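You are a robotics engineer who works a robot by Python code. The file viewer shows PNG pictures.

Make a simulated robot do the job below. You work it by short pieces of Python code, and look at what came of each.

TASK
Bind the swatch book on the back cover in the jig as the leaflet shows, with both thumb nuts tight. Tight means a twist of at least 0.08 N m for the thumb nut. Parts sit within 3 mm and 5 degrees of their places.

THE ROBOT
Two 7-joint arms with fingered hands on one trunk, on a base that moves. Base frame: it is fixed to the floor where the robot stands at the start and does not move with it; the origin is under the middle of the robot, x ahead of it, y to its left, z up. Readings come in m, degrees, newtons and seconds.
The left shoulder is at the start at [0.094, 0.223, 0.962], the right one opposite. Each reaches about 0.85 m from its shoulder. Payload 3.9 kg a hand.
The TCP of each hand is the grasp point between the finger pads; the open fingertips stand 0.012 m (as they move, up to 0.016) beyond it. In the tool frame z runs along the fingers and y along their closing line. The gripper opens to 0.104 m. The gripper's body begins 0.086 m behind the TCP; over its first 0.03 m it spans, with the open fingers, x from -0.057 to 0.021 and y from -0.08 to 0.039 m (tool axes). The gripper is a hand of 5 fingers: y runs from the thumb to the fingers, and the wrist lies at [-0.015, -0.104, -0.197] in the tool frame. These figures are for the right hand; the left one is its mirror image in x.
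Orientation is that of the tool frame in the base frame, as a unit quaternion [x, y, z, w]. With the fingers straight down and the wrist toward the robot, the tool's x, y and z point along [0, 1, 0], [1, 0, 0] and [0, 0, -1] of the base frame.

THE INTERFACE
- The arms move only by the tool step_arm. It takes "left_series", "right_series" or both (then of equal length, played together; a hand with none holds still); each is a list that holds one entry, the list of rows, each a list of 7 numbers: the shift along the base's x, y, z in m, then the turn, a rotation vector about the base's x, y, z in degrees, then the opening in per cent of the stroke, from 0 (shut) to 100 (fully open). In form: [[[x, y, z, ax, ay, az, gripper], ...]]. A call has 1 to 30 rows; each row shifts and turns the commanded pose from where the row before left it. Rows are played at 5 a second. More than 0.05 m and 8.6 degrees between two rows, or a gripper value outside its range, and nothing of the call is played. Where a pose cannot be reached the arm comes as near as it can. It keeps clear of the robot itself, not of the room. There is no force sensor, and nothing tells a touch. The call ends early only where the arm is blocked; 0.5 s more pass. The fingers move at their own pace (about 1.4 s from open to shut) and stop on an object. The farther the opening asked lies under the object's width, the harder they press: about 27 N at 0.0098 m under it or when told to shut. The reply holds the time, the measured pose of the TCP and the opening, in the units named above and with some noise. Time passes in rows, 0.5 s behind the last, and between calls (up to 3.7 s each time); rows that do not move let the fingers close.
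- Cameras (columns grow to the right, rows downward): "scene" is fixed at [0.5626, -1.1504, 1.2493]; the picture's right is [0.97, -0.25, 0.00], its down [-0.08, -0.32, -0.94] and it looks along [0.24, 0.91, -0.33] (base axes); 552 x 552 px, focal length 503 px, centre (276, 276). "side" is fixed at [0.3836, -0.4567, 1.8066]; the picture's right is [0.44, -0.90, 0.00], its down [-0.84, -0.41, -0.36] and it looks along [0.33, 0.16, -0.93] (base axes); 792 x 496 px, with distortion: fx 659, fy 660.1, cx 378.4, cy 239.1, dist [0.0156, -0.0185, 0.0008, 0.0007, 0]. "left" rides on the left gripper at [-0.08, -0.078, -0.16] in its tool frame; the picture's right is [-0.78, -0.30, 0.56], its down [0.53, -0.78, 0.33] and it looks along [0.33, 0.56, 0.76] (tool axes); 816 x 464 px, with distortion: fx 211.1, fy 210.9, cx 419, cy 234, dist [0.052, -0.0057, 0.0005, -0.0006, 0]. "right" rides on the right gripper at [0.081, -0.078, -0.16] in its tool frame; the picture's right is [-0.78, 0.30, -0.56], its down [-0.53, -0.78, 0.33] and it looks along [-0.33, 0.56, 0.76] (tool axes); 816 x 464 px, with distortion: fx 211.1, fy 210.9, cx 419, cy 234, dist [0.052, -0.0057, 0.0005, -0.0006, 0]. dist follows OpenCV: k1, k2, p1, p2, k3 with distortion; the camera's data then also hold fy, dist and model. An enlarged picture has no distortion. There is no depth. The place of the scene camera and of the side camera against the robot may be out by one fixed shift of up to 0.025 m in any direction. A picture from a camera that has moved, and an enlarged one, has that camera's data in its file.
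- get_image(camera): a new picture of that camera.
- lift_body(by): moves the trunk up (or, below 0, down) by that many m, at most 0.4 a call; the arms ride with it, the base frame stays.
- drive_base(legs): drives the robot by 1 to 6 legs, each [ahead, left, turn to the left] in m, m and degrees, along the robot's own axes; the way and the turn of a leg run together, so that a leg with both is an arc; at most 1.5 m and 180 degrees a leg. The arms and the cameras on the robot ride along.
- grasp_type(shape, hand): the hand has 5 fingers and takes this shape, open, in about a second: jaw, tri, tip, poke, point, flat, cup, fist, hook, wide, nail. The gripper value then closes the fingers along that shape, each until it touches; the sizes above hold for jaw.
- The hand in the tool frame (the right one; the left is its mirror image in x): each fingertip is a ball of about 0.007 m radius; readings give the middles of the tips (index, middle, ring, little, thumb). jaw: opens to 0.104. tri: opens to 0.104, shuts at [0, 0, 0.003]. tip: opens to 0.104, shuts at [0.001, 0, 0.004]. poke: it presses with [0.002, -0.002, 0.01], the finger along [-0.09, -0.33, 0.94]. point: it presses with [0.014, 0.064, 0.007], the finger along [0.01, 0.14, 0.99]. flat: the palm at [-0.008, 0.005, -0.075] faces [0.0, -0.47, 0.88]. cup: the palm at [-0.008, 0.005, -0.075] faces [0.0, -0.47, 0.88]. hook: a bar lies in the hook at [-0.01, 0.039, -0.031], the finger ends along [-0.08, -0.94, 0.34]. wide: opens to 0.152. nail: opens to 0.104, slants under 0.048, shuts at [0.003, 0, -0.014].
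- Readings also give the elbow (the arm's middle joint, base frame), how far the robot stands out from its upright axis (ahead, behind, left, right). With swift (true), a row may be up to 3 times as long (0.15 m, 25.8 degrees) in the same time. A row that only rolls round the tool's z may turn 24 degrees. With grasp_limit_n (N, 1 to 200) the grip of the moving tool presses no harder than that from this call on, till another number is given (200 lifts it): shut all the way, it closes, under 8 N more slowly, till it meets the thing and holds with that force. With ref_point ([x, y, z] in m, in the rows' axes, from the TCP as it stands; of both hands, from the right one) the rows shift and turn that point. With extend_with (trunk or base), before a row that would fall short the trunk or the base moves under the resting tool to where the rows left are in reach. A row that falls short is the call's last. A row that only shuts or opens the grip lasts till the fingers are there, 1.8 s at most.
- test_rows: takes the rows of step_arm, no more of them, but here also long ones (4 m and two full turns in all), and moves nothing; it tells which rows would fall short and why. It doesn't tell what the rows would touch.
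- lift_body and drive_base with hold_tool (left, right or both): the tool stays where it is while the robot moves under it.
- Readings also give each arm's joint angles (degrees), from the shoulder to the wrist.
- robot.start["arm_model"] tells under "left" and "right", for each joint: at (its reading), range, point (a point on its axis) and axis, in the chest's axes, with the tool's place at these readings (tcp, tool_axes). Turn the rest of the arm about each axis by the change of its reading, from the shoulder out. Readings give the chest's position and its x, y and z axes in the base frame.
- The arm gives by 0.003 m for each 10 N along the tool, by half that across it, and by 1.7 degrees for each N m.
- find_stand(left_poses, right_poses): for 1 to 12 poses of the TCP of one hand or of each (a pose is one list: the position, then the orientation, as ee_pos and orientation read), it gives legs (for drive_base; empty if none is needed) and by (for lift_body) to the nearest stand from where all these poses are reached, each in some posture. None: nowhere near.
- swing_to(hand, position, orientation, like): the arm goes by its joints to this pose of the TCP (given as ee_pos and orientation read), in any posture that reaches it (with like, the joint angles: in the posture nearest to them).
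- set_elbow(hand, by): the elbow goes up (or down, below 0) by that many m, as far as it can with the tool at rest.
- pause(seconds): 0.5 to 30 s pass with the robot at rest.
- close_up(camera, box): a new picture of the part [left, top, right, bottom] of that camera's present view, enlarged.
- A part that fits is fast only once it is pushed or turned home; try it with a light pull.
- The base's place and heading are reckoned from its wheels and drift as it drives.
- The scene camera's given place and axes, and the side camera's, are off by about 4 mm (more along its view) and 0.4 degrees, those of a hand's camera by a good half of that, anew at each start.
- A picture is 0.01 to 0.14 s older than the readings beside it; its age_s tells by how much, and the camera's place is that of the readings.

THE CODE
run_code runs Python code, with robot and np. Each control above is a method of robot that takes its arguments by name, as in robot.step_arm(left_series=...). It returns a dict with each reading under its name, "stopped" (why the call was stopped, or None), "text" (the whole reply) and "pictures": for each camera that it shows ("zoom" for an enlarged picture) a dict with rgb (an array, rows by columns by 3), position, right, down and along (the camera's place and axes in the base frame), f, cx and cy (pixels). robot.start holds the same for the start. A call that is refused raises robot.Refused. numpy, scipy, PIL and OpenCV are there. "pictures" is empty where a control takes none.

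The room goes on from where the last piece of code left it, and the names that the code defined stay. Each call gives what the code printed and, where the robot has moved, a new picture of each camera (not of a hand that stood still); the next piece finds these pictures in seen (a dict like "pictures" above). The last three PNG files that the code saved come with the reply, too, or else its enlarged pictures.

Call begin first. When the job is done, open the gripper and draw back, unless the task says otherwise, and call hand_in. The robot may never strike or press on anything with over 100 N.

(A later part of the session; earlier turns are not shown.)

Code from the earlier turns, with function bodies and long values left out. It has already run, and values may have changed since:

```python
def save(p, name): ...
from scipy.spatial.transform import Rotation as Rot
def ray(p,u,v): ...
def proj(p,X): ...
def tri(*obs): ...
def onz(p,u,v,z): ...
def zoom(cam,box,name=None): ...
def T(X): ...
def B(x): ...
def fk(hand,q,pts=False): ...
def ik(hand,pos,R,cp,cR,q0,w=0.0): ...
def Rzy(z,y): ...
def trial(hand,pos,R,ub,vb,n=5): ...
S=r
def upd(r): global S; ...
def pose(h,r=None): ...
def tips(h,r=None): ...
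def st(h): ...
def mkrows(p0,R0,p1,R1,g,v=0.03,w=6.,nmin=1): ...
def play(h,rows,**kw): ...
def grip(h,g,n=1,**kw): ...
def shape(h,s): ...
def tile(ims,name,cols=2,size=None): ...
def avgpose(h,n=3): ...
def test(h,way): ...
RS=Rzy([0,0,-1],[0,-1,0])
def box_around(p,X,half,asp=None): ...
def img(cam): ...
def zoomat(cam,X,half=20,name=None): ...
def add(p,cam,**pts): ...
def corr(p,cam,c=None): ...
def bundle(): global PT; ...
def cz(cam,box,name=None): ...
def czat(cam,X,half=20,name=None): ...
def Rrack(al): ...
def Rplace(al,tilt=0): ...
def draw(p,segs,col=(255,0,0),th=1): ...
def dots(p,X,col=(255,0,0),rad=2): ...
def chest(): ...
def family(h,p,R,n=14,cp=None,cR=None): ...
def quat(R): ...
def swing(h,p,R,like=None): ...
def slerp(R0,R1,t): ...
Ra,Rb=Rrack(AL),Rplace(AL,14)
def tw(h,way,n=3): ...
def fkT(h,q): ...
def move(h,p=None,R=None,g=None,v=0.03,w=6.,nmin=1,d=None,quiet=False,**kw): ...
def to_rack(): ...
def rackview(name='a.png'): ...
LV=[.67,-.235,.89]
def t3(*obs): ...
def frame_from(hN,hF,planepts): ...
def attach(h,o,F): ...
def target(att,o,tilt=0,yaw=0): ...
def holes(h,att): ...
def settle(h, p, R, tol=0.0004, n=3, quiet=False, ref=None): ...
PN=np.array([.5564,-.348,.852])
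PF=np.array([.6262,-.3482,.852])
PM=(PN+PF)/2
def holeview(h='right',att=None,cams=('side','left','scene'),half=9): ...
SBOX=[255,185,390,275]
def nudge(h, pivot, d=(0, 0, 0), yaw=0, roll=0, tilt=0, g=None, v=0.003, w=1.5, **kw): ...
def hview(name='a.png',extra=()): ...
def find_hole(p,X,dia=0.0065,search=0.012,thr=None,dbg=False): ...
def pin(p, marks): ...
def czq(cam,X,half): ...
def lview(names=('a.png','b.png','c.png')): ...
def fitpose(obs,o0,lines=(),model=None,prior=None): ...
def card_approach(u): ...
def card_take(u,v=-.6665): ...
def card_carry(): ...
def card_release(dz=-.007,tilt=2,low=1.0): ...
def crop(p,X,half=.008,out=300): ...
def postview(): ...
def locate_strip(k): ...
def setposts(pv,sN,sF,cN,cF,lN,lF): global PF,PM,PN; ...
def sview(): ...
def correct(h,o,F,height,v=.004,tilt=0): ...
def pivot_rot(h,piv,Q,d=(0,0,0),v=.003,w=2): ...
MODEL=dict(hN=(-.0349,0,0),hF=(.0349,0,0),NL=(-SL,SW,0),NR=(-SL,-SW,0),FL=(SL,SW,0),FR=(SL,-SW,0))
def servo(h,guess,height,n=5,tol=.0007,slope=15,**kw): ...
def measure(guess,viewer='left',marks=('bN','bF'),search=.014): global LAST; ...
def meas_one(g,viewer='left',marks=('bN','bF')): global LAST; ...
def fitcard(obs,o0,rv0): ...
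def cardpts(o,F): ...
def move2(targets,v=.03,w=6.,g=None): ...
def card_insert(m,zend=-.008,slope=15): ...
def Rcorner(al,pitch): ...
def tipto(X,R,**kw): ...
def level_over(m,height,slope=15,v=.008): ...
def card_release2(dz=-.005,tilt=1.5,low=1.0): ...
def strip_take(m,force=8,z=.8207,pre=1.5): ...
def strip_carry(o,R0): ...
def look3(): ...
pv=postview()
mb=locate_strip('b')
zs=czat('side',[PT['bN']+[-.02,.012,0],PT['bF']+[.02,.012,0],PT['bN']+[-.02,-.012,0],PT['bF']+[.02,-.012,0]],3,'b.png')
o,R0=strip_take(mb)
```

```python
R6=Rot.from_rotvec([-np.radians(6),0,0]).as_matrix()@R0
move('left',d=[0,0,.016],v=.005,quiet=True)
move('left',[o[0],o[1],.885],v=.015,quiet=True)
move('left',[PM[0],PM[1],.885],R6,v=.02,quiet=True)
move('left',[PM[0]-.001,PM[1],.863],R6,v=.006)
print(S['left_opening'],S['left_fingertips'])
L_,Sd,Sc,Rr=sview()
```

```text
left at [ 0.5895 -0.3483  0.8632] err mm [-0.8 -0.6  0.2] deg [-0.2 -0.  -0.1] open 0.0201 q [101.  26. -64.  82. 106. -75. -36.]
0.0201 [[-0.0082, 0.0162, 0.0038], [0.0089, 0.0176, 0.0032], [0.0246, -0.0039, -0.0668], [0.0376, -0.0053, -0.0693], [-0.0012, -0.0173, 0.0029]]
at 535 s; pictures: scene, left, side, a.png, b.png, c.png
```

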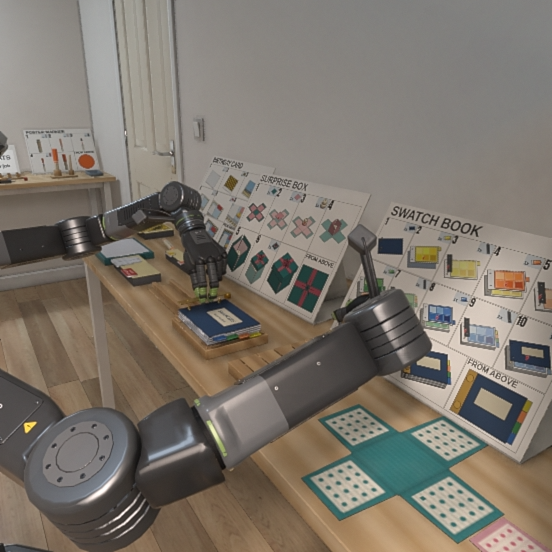

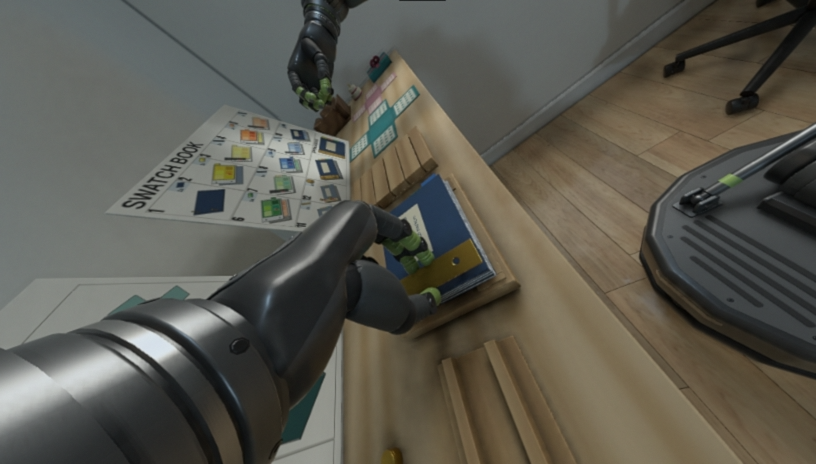

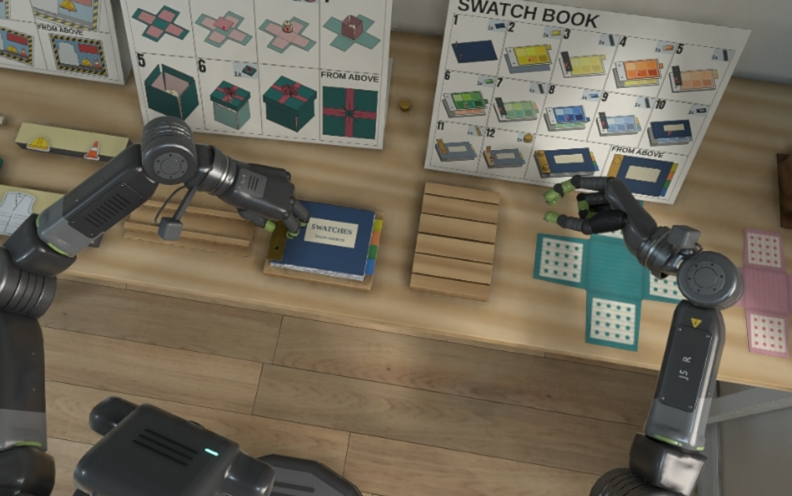

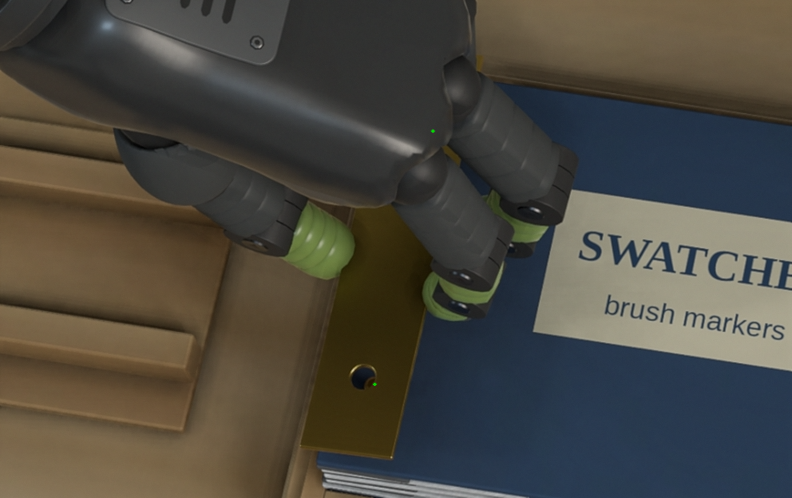

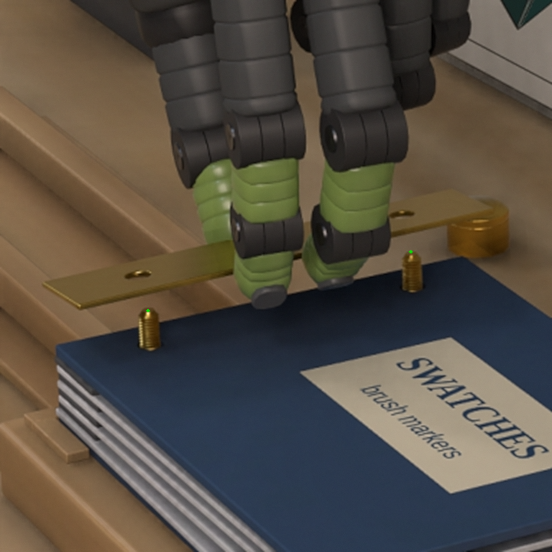

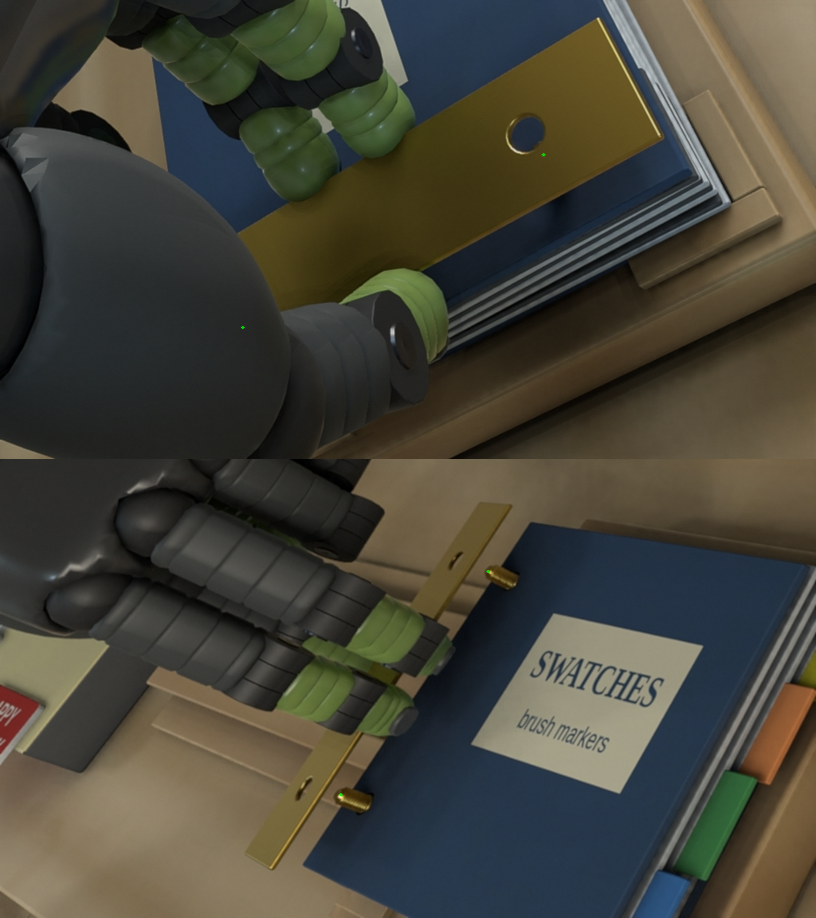

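```python
obs=[(L_,'hN',(525,133)),(L_,'NR',(598,18),.5),(L_,'NL',(661,135),.5),(Sd,'hN',(363,377)),(Sd,'NL',(300,444),.5),(Sd,'NR',(391,457),.5),
(Sc,'hN',(138,274)),(Sc,'hF',(402,214)),(Sc,'NL',(42,283),.5),(Sc,'NR',(79,303),.5),(Sc,'FL',(451,190),.5),
(Rr,'hN',(304,329)),(Rr,'hF',(456,101)),(Rr,'NL',(246,393),.5),(Rr,'NR',(270,407),.5),(Rr,'FL',(479,43),.5),(Rr,'FR',(510,45),.5)]
o,F=fitpose(obs,PM+[0,0,.008])
correct('left',o,F,.0038)
L_,Sd,Sc,Rr=sview()
```

```text
res [ 0.2  0.2 -0.  -0.   0.   0.1  0.2 -0.3  0.2  0.1  0.2 -0.2 -0.2 -0.2 -0.  -0.2  0.  -0.4 -0.1 -0.2  0.1 -0.3  0.3  0.1  0.1  0.3 -0.   0.1  0.1
  0.1  0.2  0.2 -0.2  0.1]
N [-1.8  0.9  9.6] F [-1.3  1.  10.1] rot [-6.3 -0.8 -0.1]
left at [ 0.5924 -0.3493  0.8571] err mm [ 0.5 -0.6  0.2] deg [-0.2 -0.4  0.2] open 0.0201 q [101.  26. -65.  81. 108. -75. -37.]
at 536 s; pictures: scene, left, side, a.png, b.png, c.png
```

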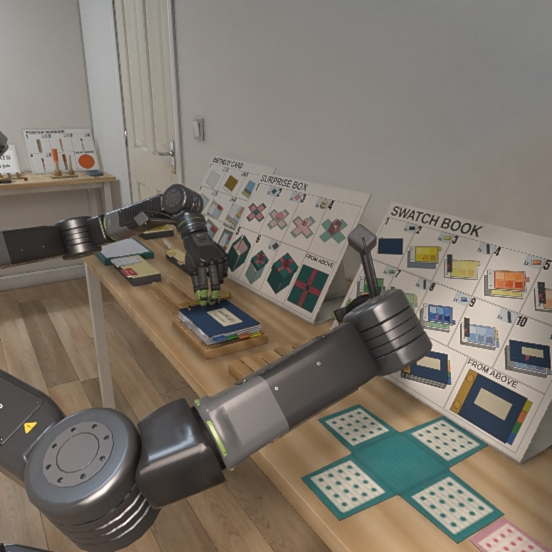

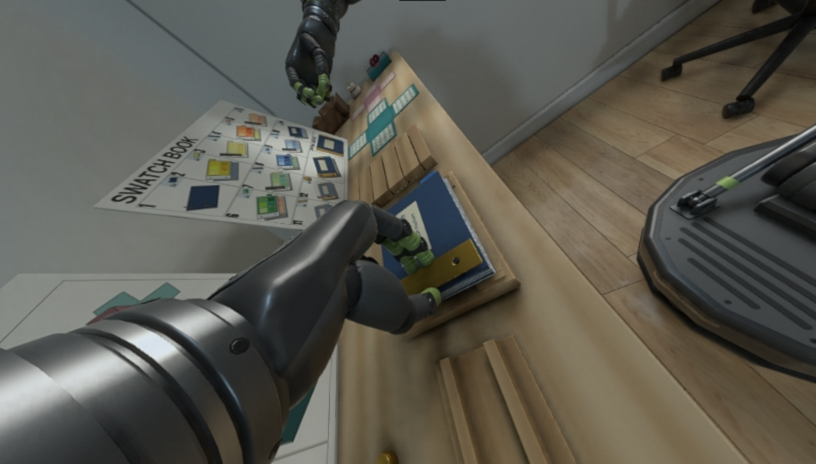

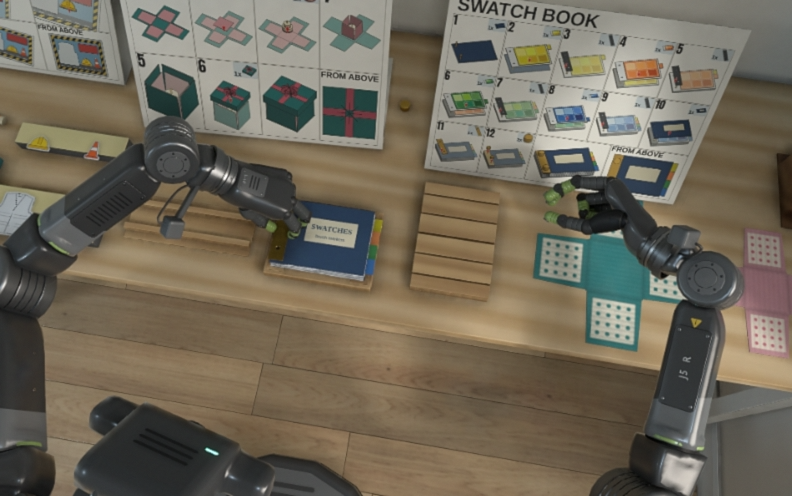

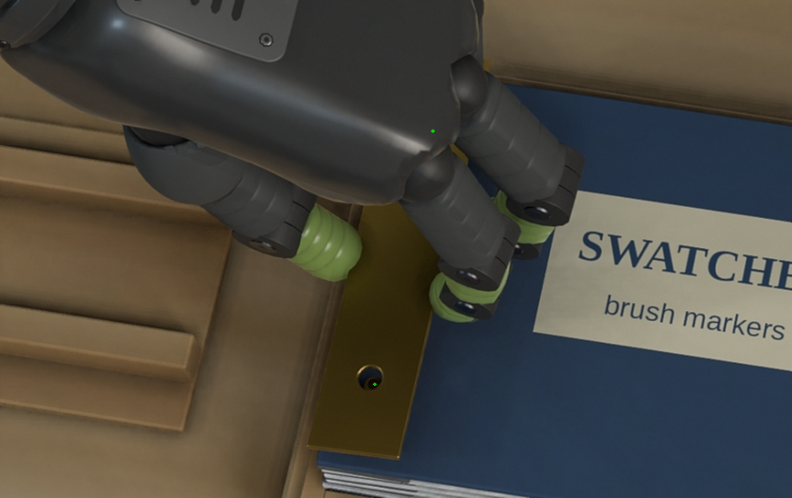

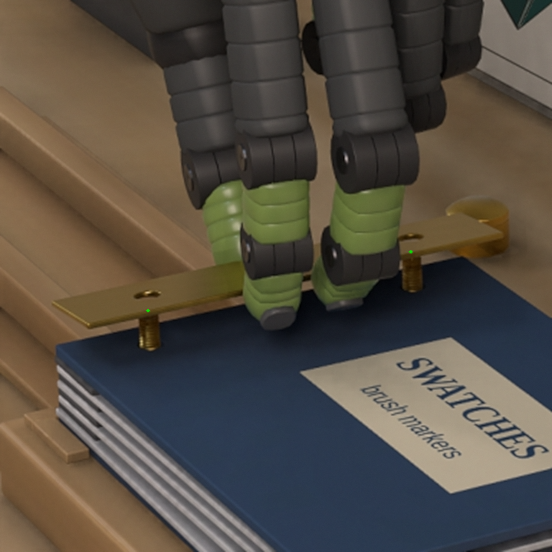

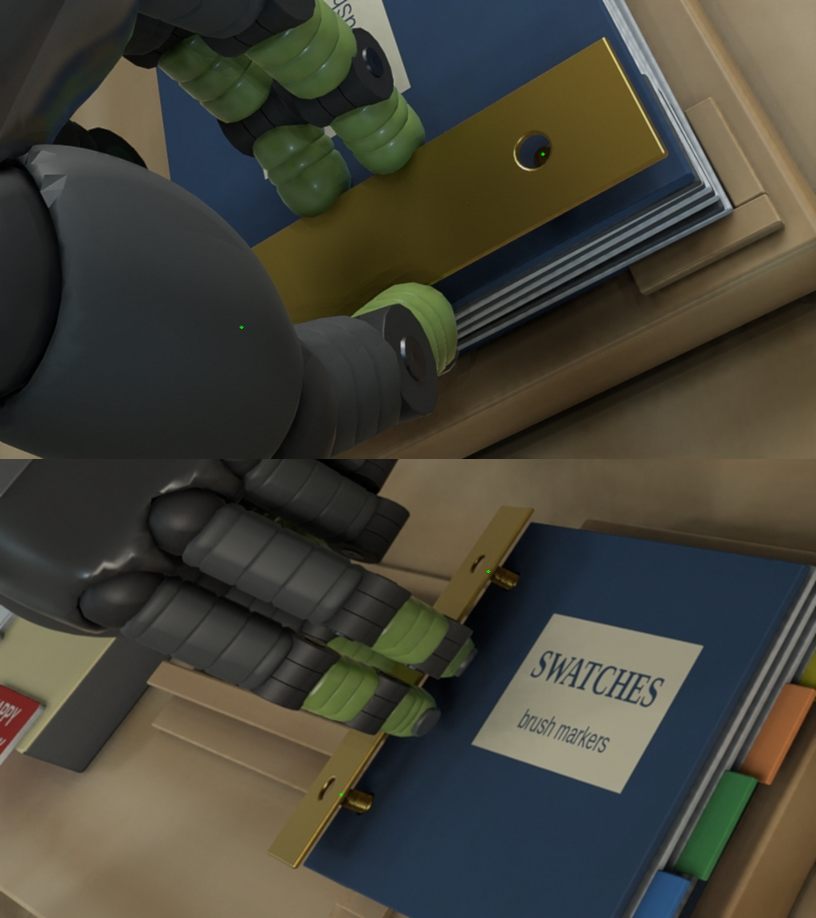

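```python
obs=[(L_,'hN',(532,150)),(L_,'NR',(604,37),.5),(L_,'NL',(666,153),.5),(Sd,'hN',(370,378)),(Sd,'NL',(307,445),.5),(Sd,'NR',(399,458),.5),
(Sc,'hN',(147,294)),(Sc,'hF',(411,237)),(Sc,'NL',(52,303),.5),(Sc,'NR',(89,324),.5),(Sc,'FL',(459,213),.5),
(Rr,'hN',(326,329)),(Rr,'hF',(478,105)),(Rr,'NL',(269,392),.5),(Rr,'NR',(294,406),.5),(Rr,'FL',(501,46),.5),(Rr,'FR',(533,48),.5)]
o,F=fitpose(obs,PM+[0,0,.004]); print(tips('left'))
```

```text
res [ 0.  -0.1 -0.1 -0.  -0.2 -0.1 -0.1 -0.2  0.  -0.  -0.1 -0.3 -0.1  0.  -0.1 -0.2 -0.1 -0.4 -0.1 -0.2  0.2 -0.2  0.7  0.2  0.1  0.1  0.   0.   0.1
  0.1  0.1  0.3 -0.3  0.3]
N [0.1 0.7 3.8] F [0.6 0.6 3.7] rot [-6.  -0.3 -0.2]
[[ 0.5842 -0.3658  0.8556]
 [ 0.6013 -0.3671  0.8562]
 [ 0.6175 -0.3364  0.9226]
 [ 0.6305 -0.3346  0.9248]
 [ 0.5911 -0.3325  0.8519]]
at 536 s; pictures: none, as the robot has not moved
```

```python
move('left',d=[-.0003,-.0005,-.001],v=.002)
move('left',d=[0,0,-.0037],v=.002)
print(S['left_fingertips'])
L_,Sd,Sc,Rr=sview()
```

```text
left at [ 0.5923 -0.3495  0.8557] err mm [ 0.7 -0.4 -0.2] deg [-0.2 -0.4  0.2] open 0.0201 q [101.  26. -65.  81. 108. -74. -37.]
left at [ 0.5915 -0.3495  0.8525] err mm [-0.1 -0.4  0.3] deg [-0.2 -0.2  0.2] open 0.0201 q [100.  26. -65.  81. 107. -74. -37.]
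[[-0.0082, 0.0162, 0.0038], [0.0089, 0.0176, 0.0032], [0.0246, -0.0039, -0.0668], [0.0376, -0.0053, -0.0693], [-0.0012, -0.0173, 0.0029]]
at 537 s; pictures: scene, left, side, a.png, b.png, c.png
```

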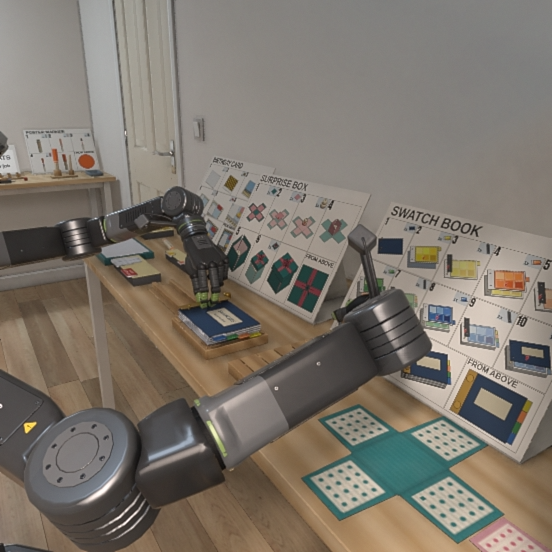

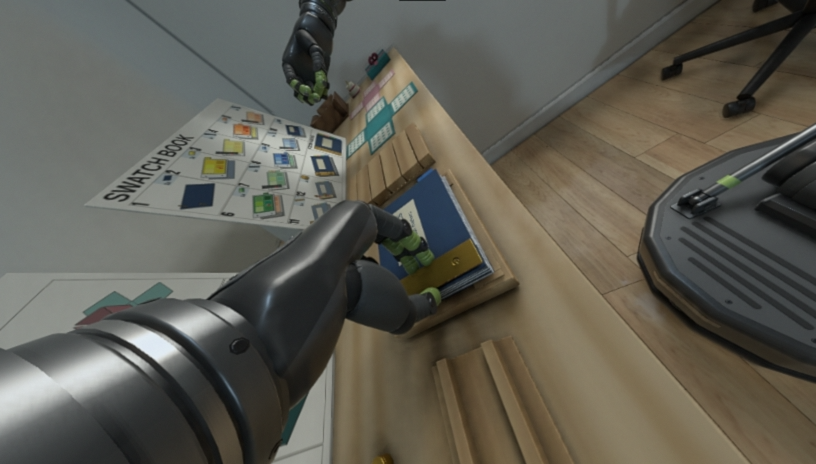

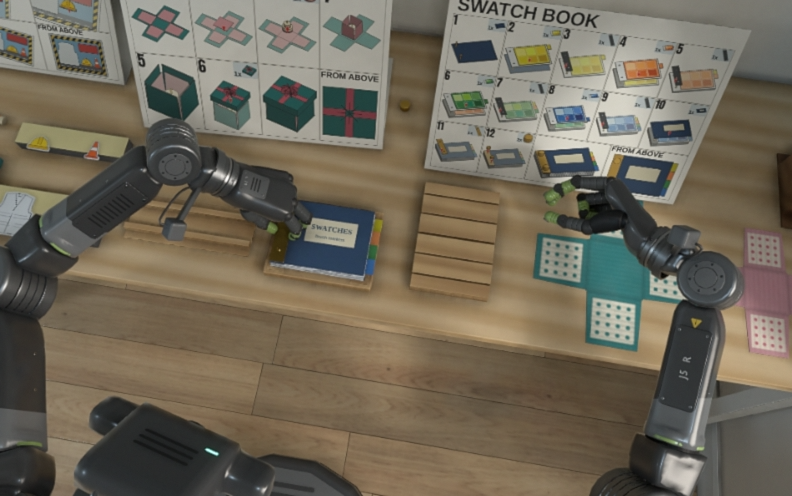

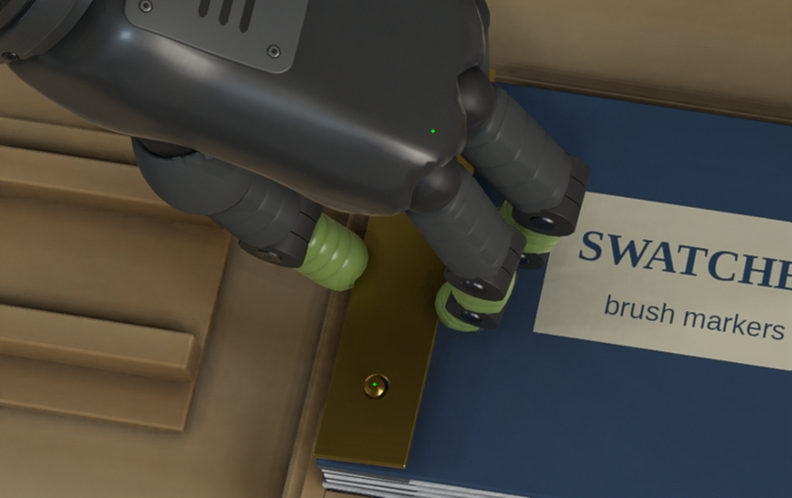

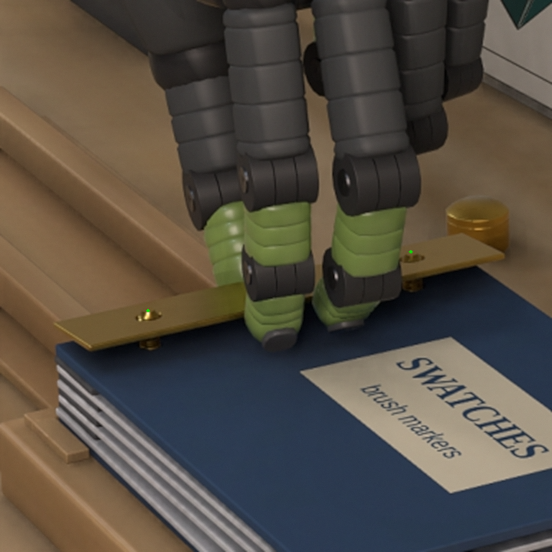

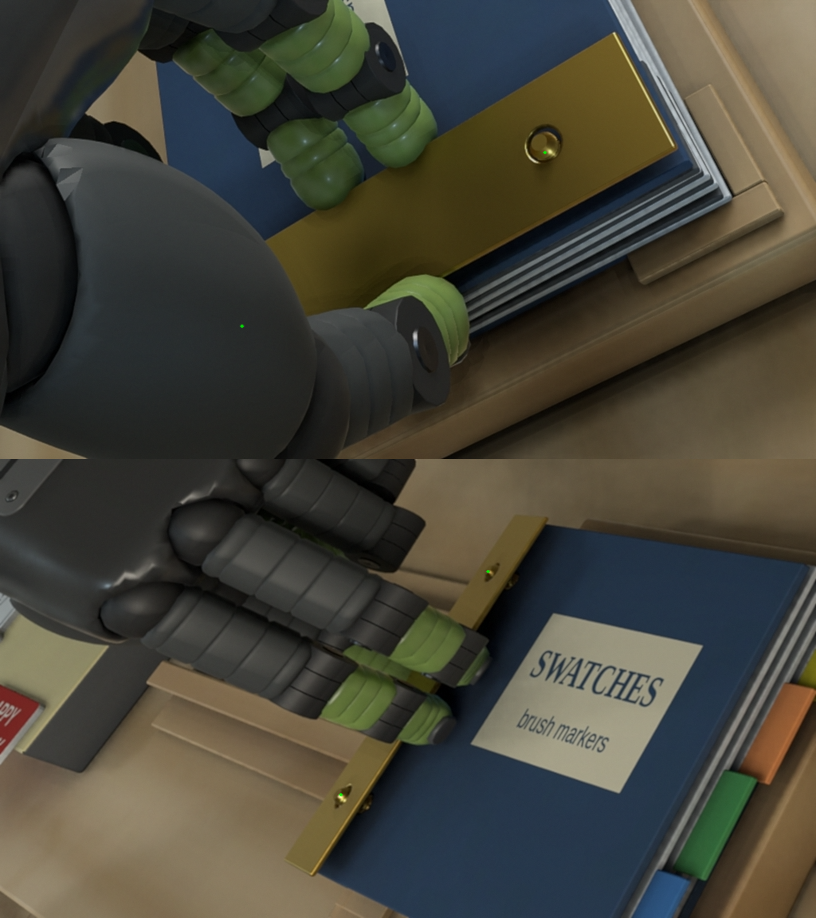

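```python
nudge('left',PM+[0,0,-.002],d=(0,0,-.0015),tilt=3,v=.002,w=3)
grip('left',30,2)
move('left',d=[0,0,.03],v=.01)
move('left',LV,RS,g=29)
pv=postview()
czat('left',[PN,PF,PN-[0.02,-.012,.03],PF+[.02,.012,-.03],PN+[0,0,.01],PF+[0,0,.01]],3,'b.png'); cz('scene',[165,285,270,370],'c.png');
```

```text
left at [ 0.5912 -0.3477  0.8507] err mm [-0.4  1.2 -0.1] deg [-0.1 -0.2  0.2] open 0.0179 q [ 99.  27. -64.  82. 108. -73. -38.]
left at [ 0.5906 -0.3492  0.8813] err mm [-1.  -0.3  0.5] deg [ 0.  -0.2  0.2] open 0.0319 q [102.  26. -63.  80. 109. -75. -36.]
left at [ 0.6681 -0.234   0.8901] err mm [-1.9  1.   0.1] deg [-0.4 -0.1  0. ] open 0.0319 q [109.  24. -64.  53. 108. -92. -56.]
no landmarks
at 542 s; pictures: scene, left, side, a.png, b.png, c.png
```

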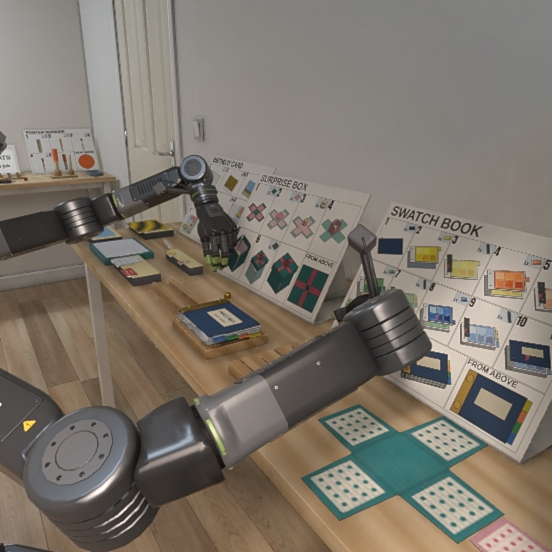

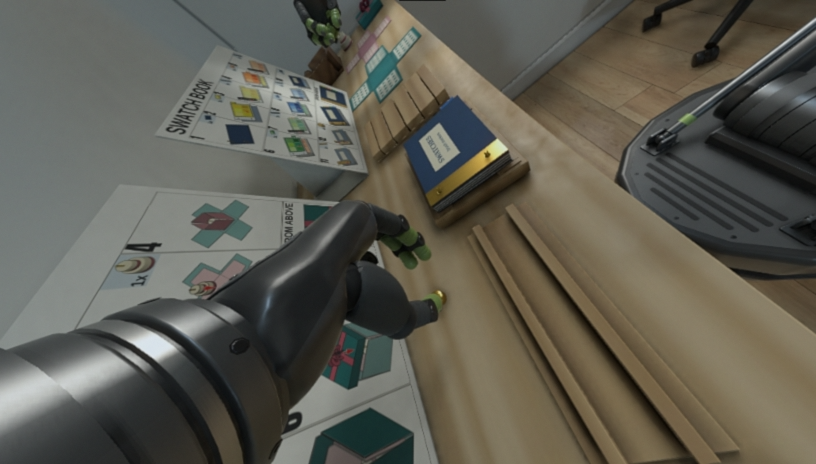

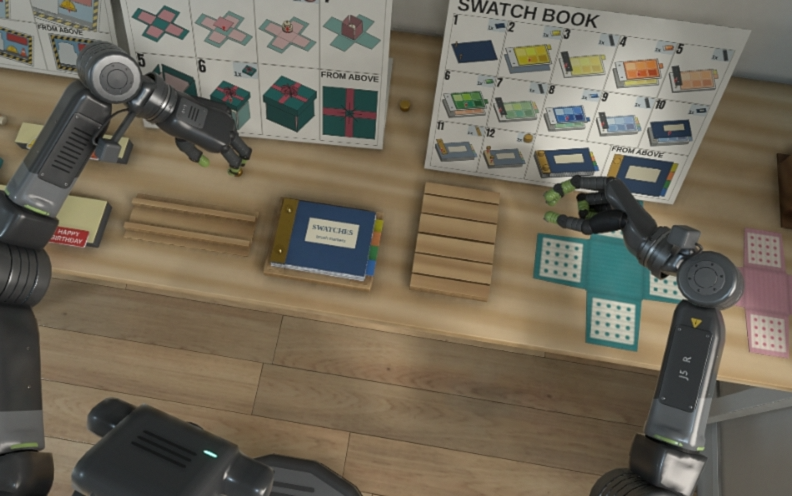

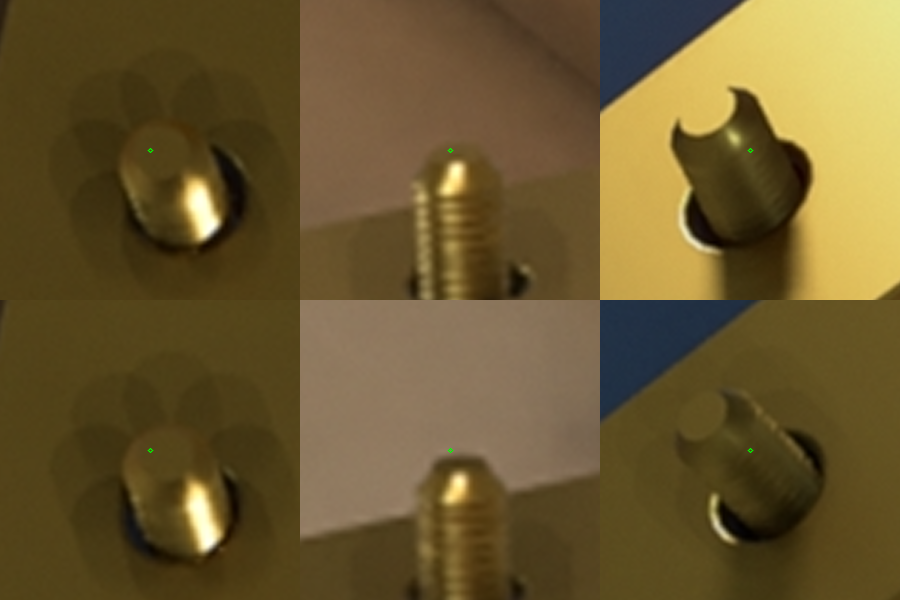

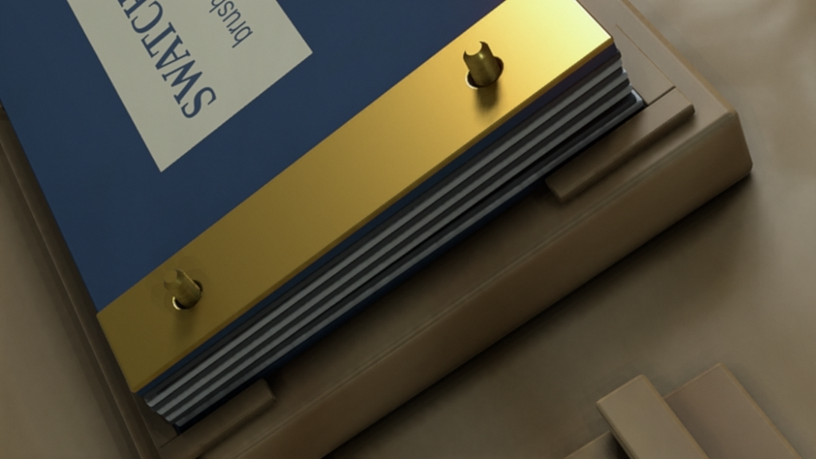

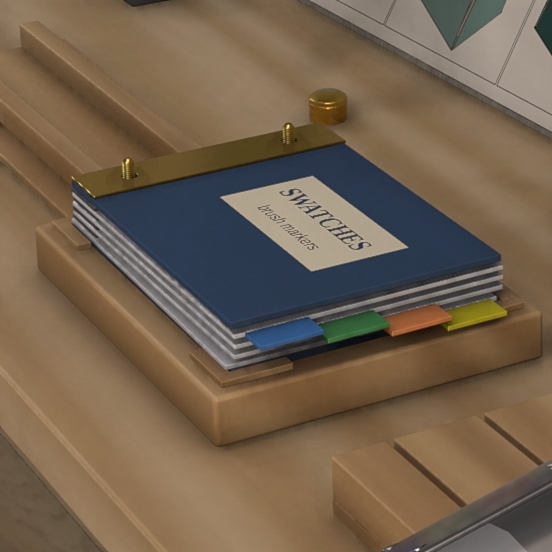

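```python
move('left',[.74,-.16,.93],RS,g=30) if False else None
move('left',[.70,-.17,.90],RS,g=30)
N1=PT['nut1']
zs=[czat(c,[N1+[.012,.012,.003],N1-[.012,.012,.015],N1+[.012,-.012,.003],N1+[-.012,.012,-.015]],2) for c in ('side','scene','left','right')]
tile([dots(z,[N1],(0,255,0),2) for z in zs],'a.png')
cz('side',[370,70,440,140],'b.png');
```

```text
left at [ 0.6997 -0.1702  0.8993] err mm [-0.3 -0.2 -0.7] deg [-0.4 -0.1  0. ] open 0.0319 q [ 113.   20.  -64.   30.  106. -100.  -72.]
at 543 s; pictures: scene, left, side, a.png, b.png
```

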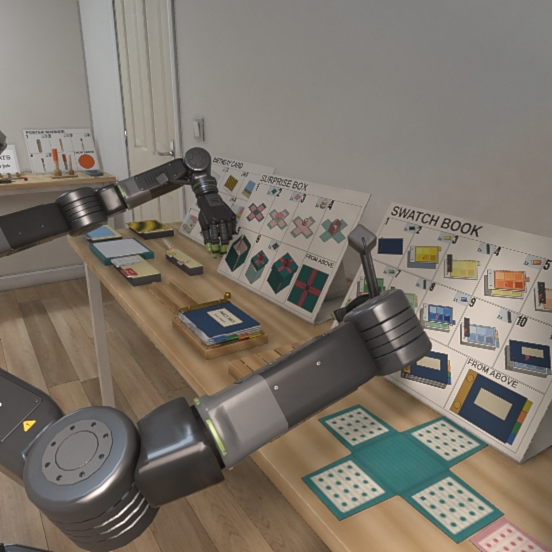

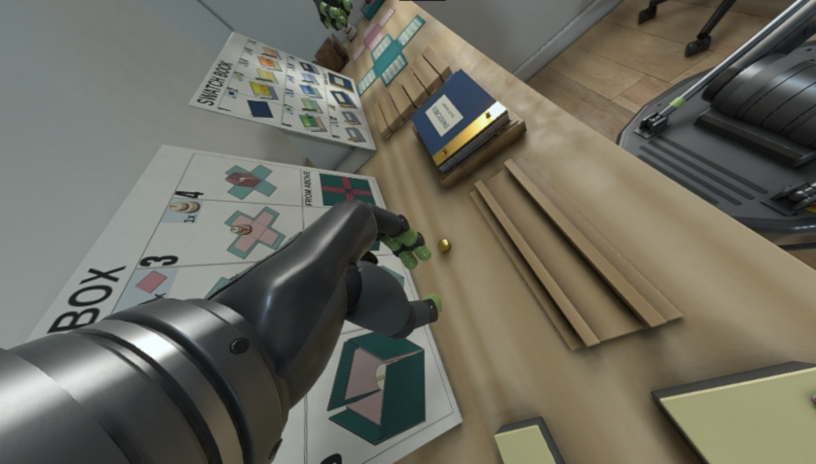

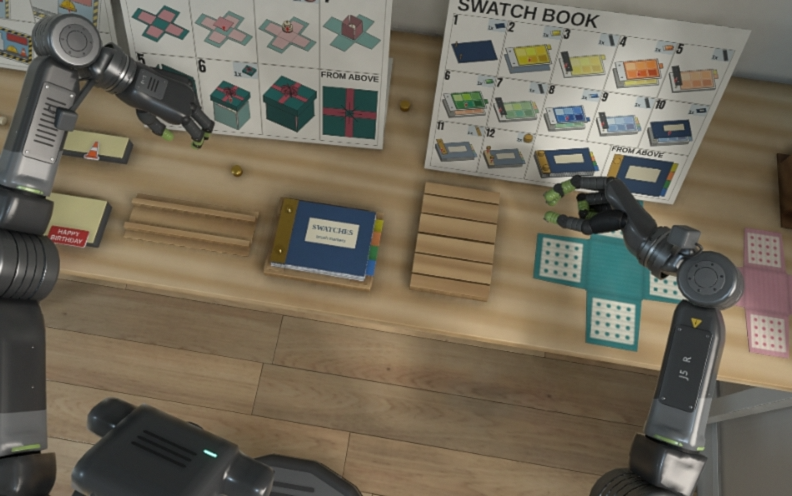

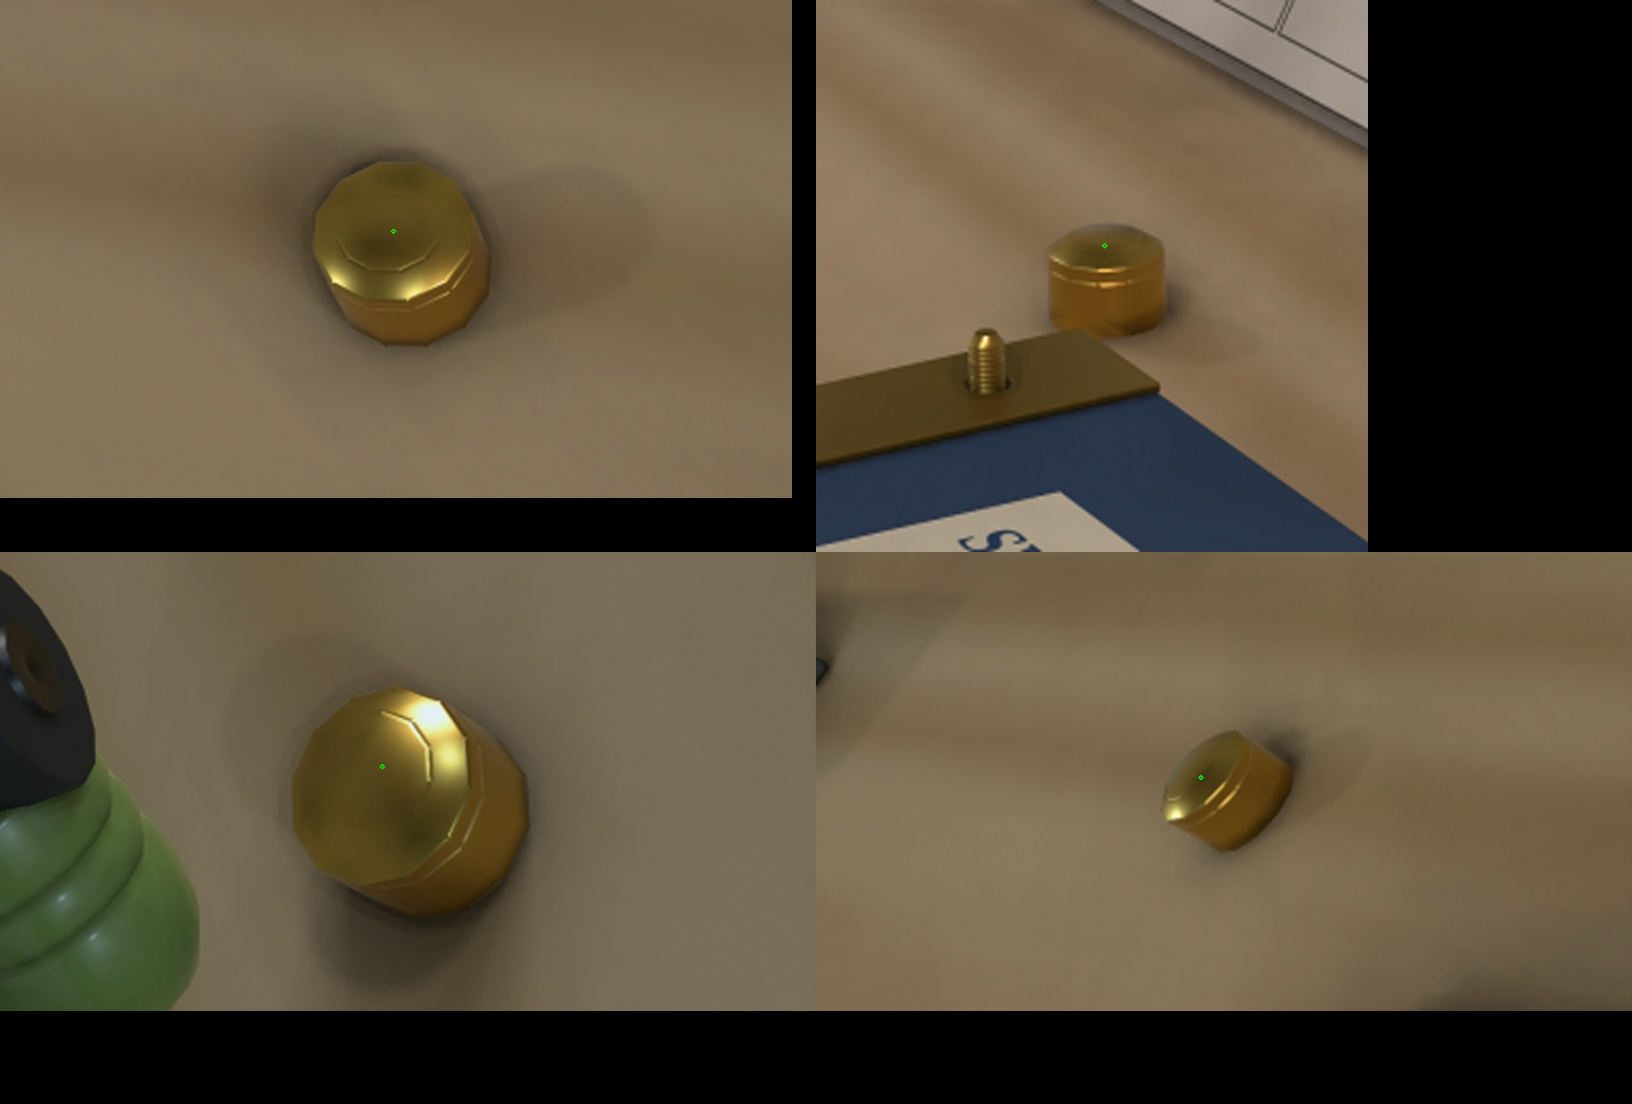

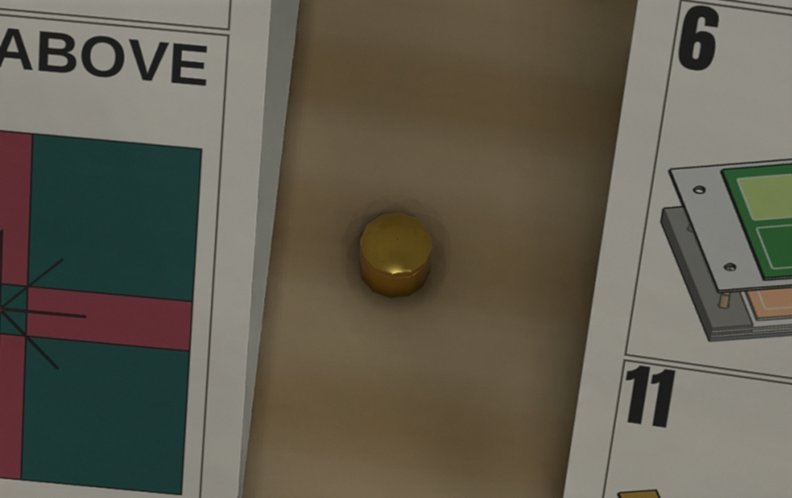

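```python
X,e=t3((zs[0],394,231),(zs[1],290,248),(zs[2],381,234),(zs[3],385,226)); print(X,e)
for z,w in ((zs[0],160),(zs[1],117)):
    print('dia',w*((B(X)-z['position'])@z['along'])/z['f'])
print(T(onz(zs[1],291,316,.80)),T(onz(zs[1],291,316,.801)))
N1=X
def RZ(a,R=None): return Rot.from_euler('z',a,degrees=True).as_matrix()@(RS if R is None else R)
for P in (PN,PF):
    p=np.array([P[0],P[1],.856])
    print(P); tw('left',[(p,RS)]+[(p,RZ(a)) for a in (15,30,45,60,75,90,105,120)])
    tw('left',[(p,RS)]+[(p,RZ(a)) for a in (-15,-30,-45,-60,-75,-90)])
```

```text
[ 0.6991 -0.2374  0.8113] [0.0006, 0.0001, 0.0006, 0.0006]
dia 0.017667051284104913
dia 0.017597626728106296
[ 0.6994 -0.2365  0.8   ] [ 0.6982 -0.2388  0.801 ]
[ 0.5565 -0.3476  0.8507]
every row is in reach
every row is in reach
[ 0.6261 -0.3478  0.8513]
every row is in reach
left hand would fall short: row 15, 16, 17, 18, 19, 20, 21 (row 15: joint 6 at its end (1 is at the shoulder); short by 0.001 m and 7.0 degrees; no clear posture reaches the last pose from here; it does with the base 0.1 m ahead and 0.0 to the left; it does with the tool turned by [9.0, -29.0, 0.0] degrees about the base axes; with extend_with the robot looks for a place from which the rows are in reach)
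at 543 s; pictures: scene, side
```

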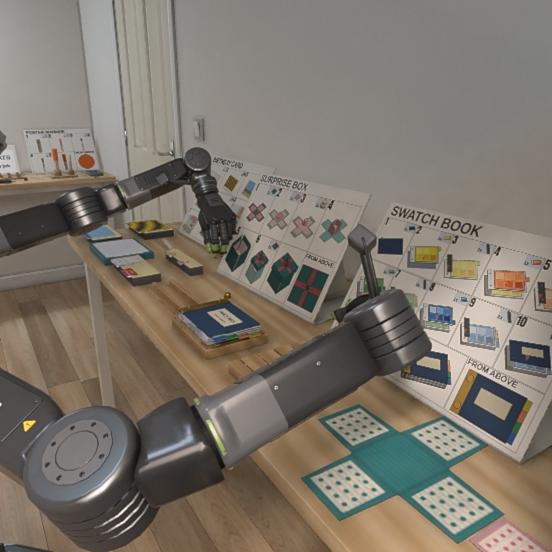

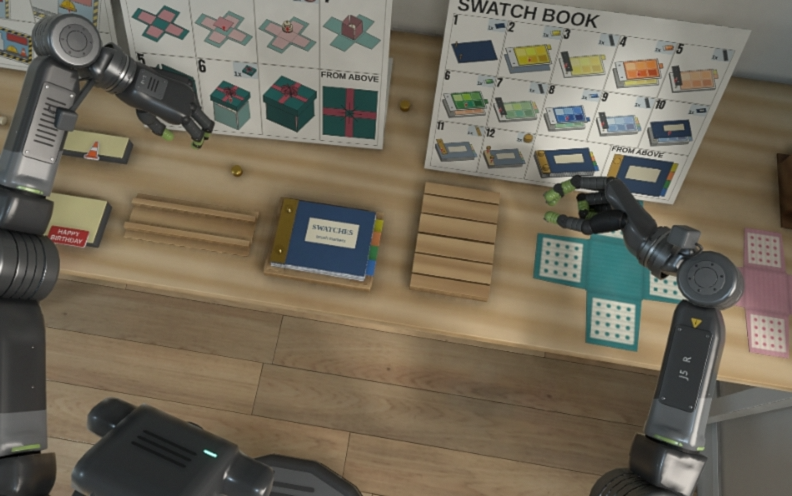

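```python
move('left',[N1[0],N1[1]+.0013,.87],RS,g=28,quiet=True)
move('left',[N1[0],N1[1]+.0013,.826],RS,v=.01)
print(tips('left'))
def nview(X,cams=('side','scene','left','right'),r=.022,name='a.png',mark=()):
    X=np.array(X); zs=[czat(c,[X+[r,r,.006],X-[r,r,.015],X+[r,-r,.006],X+[-r,r,-.015]],2) for c in cams]
    tile([dots(z,[X,*mark],(0,255,0),2) for z in zs],name); return zs
zs=nview(N1)
```

```text
left at [ 0.6984 -0.2365  0.8253] err mm [-0.7 -0.4 -0.7] deg [-0.2 -0.1  0. ] open 0.03 q [104.  20. -66.  43. 105. -89. -65.]
[[ 0.6912 -0.2576  0.8214]
 [ 0.7075 -0.2587  0.8217]
 [ 0.7235 -0.2299  0.8808]
 [ 0.7334 -0.2286  0.8872]
 [ 0.6979 -0.2142  0.822 ]]
at 545 s; pictures: scene, left, side, a.png
```

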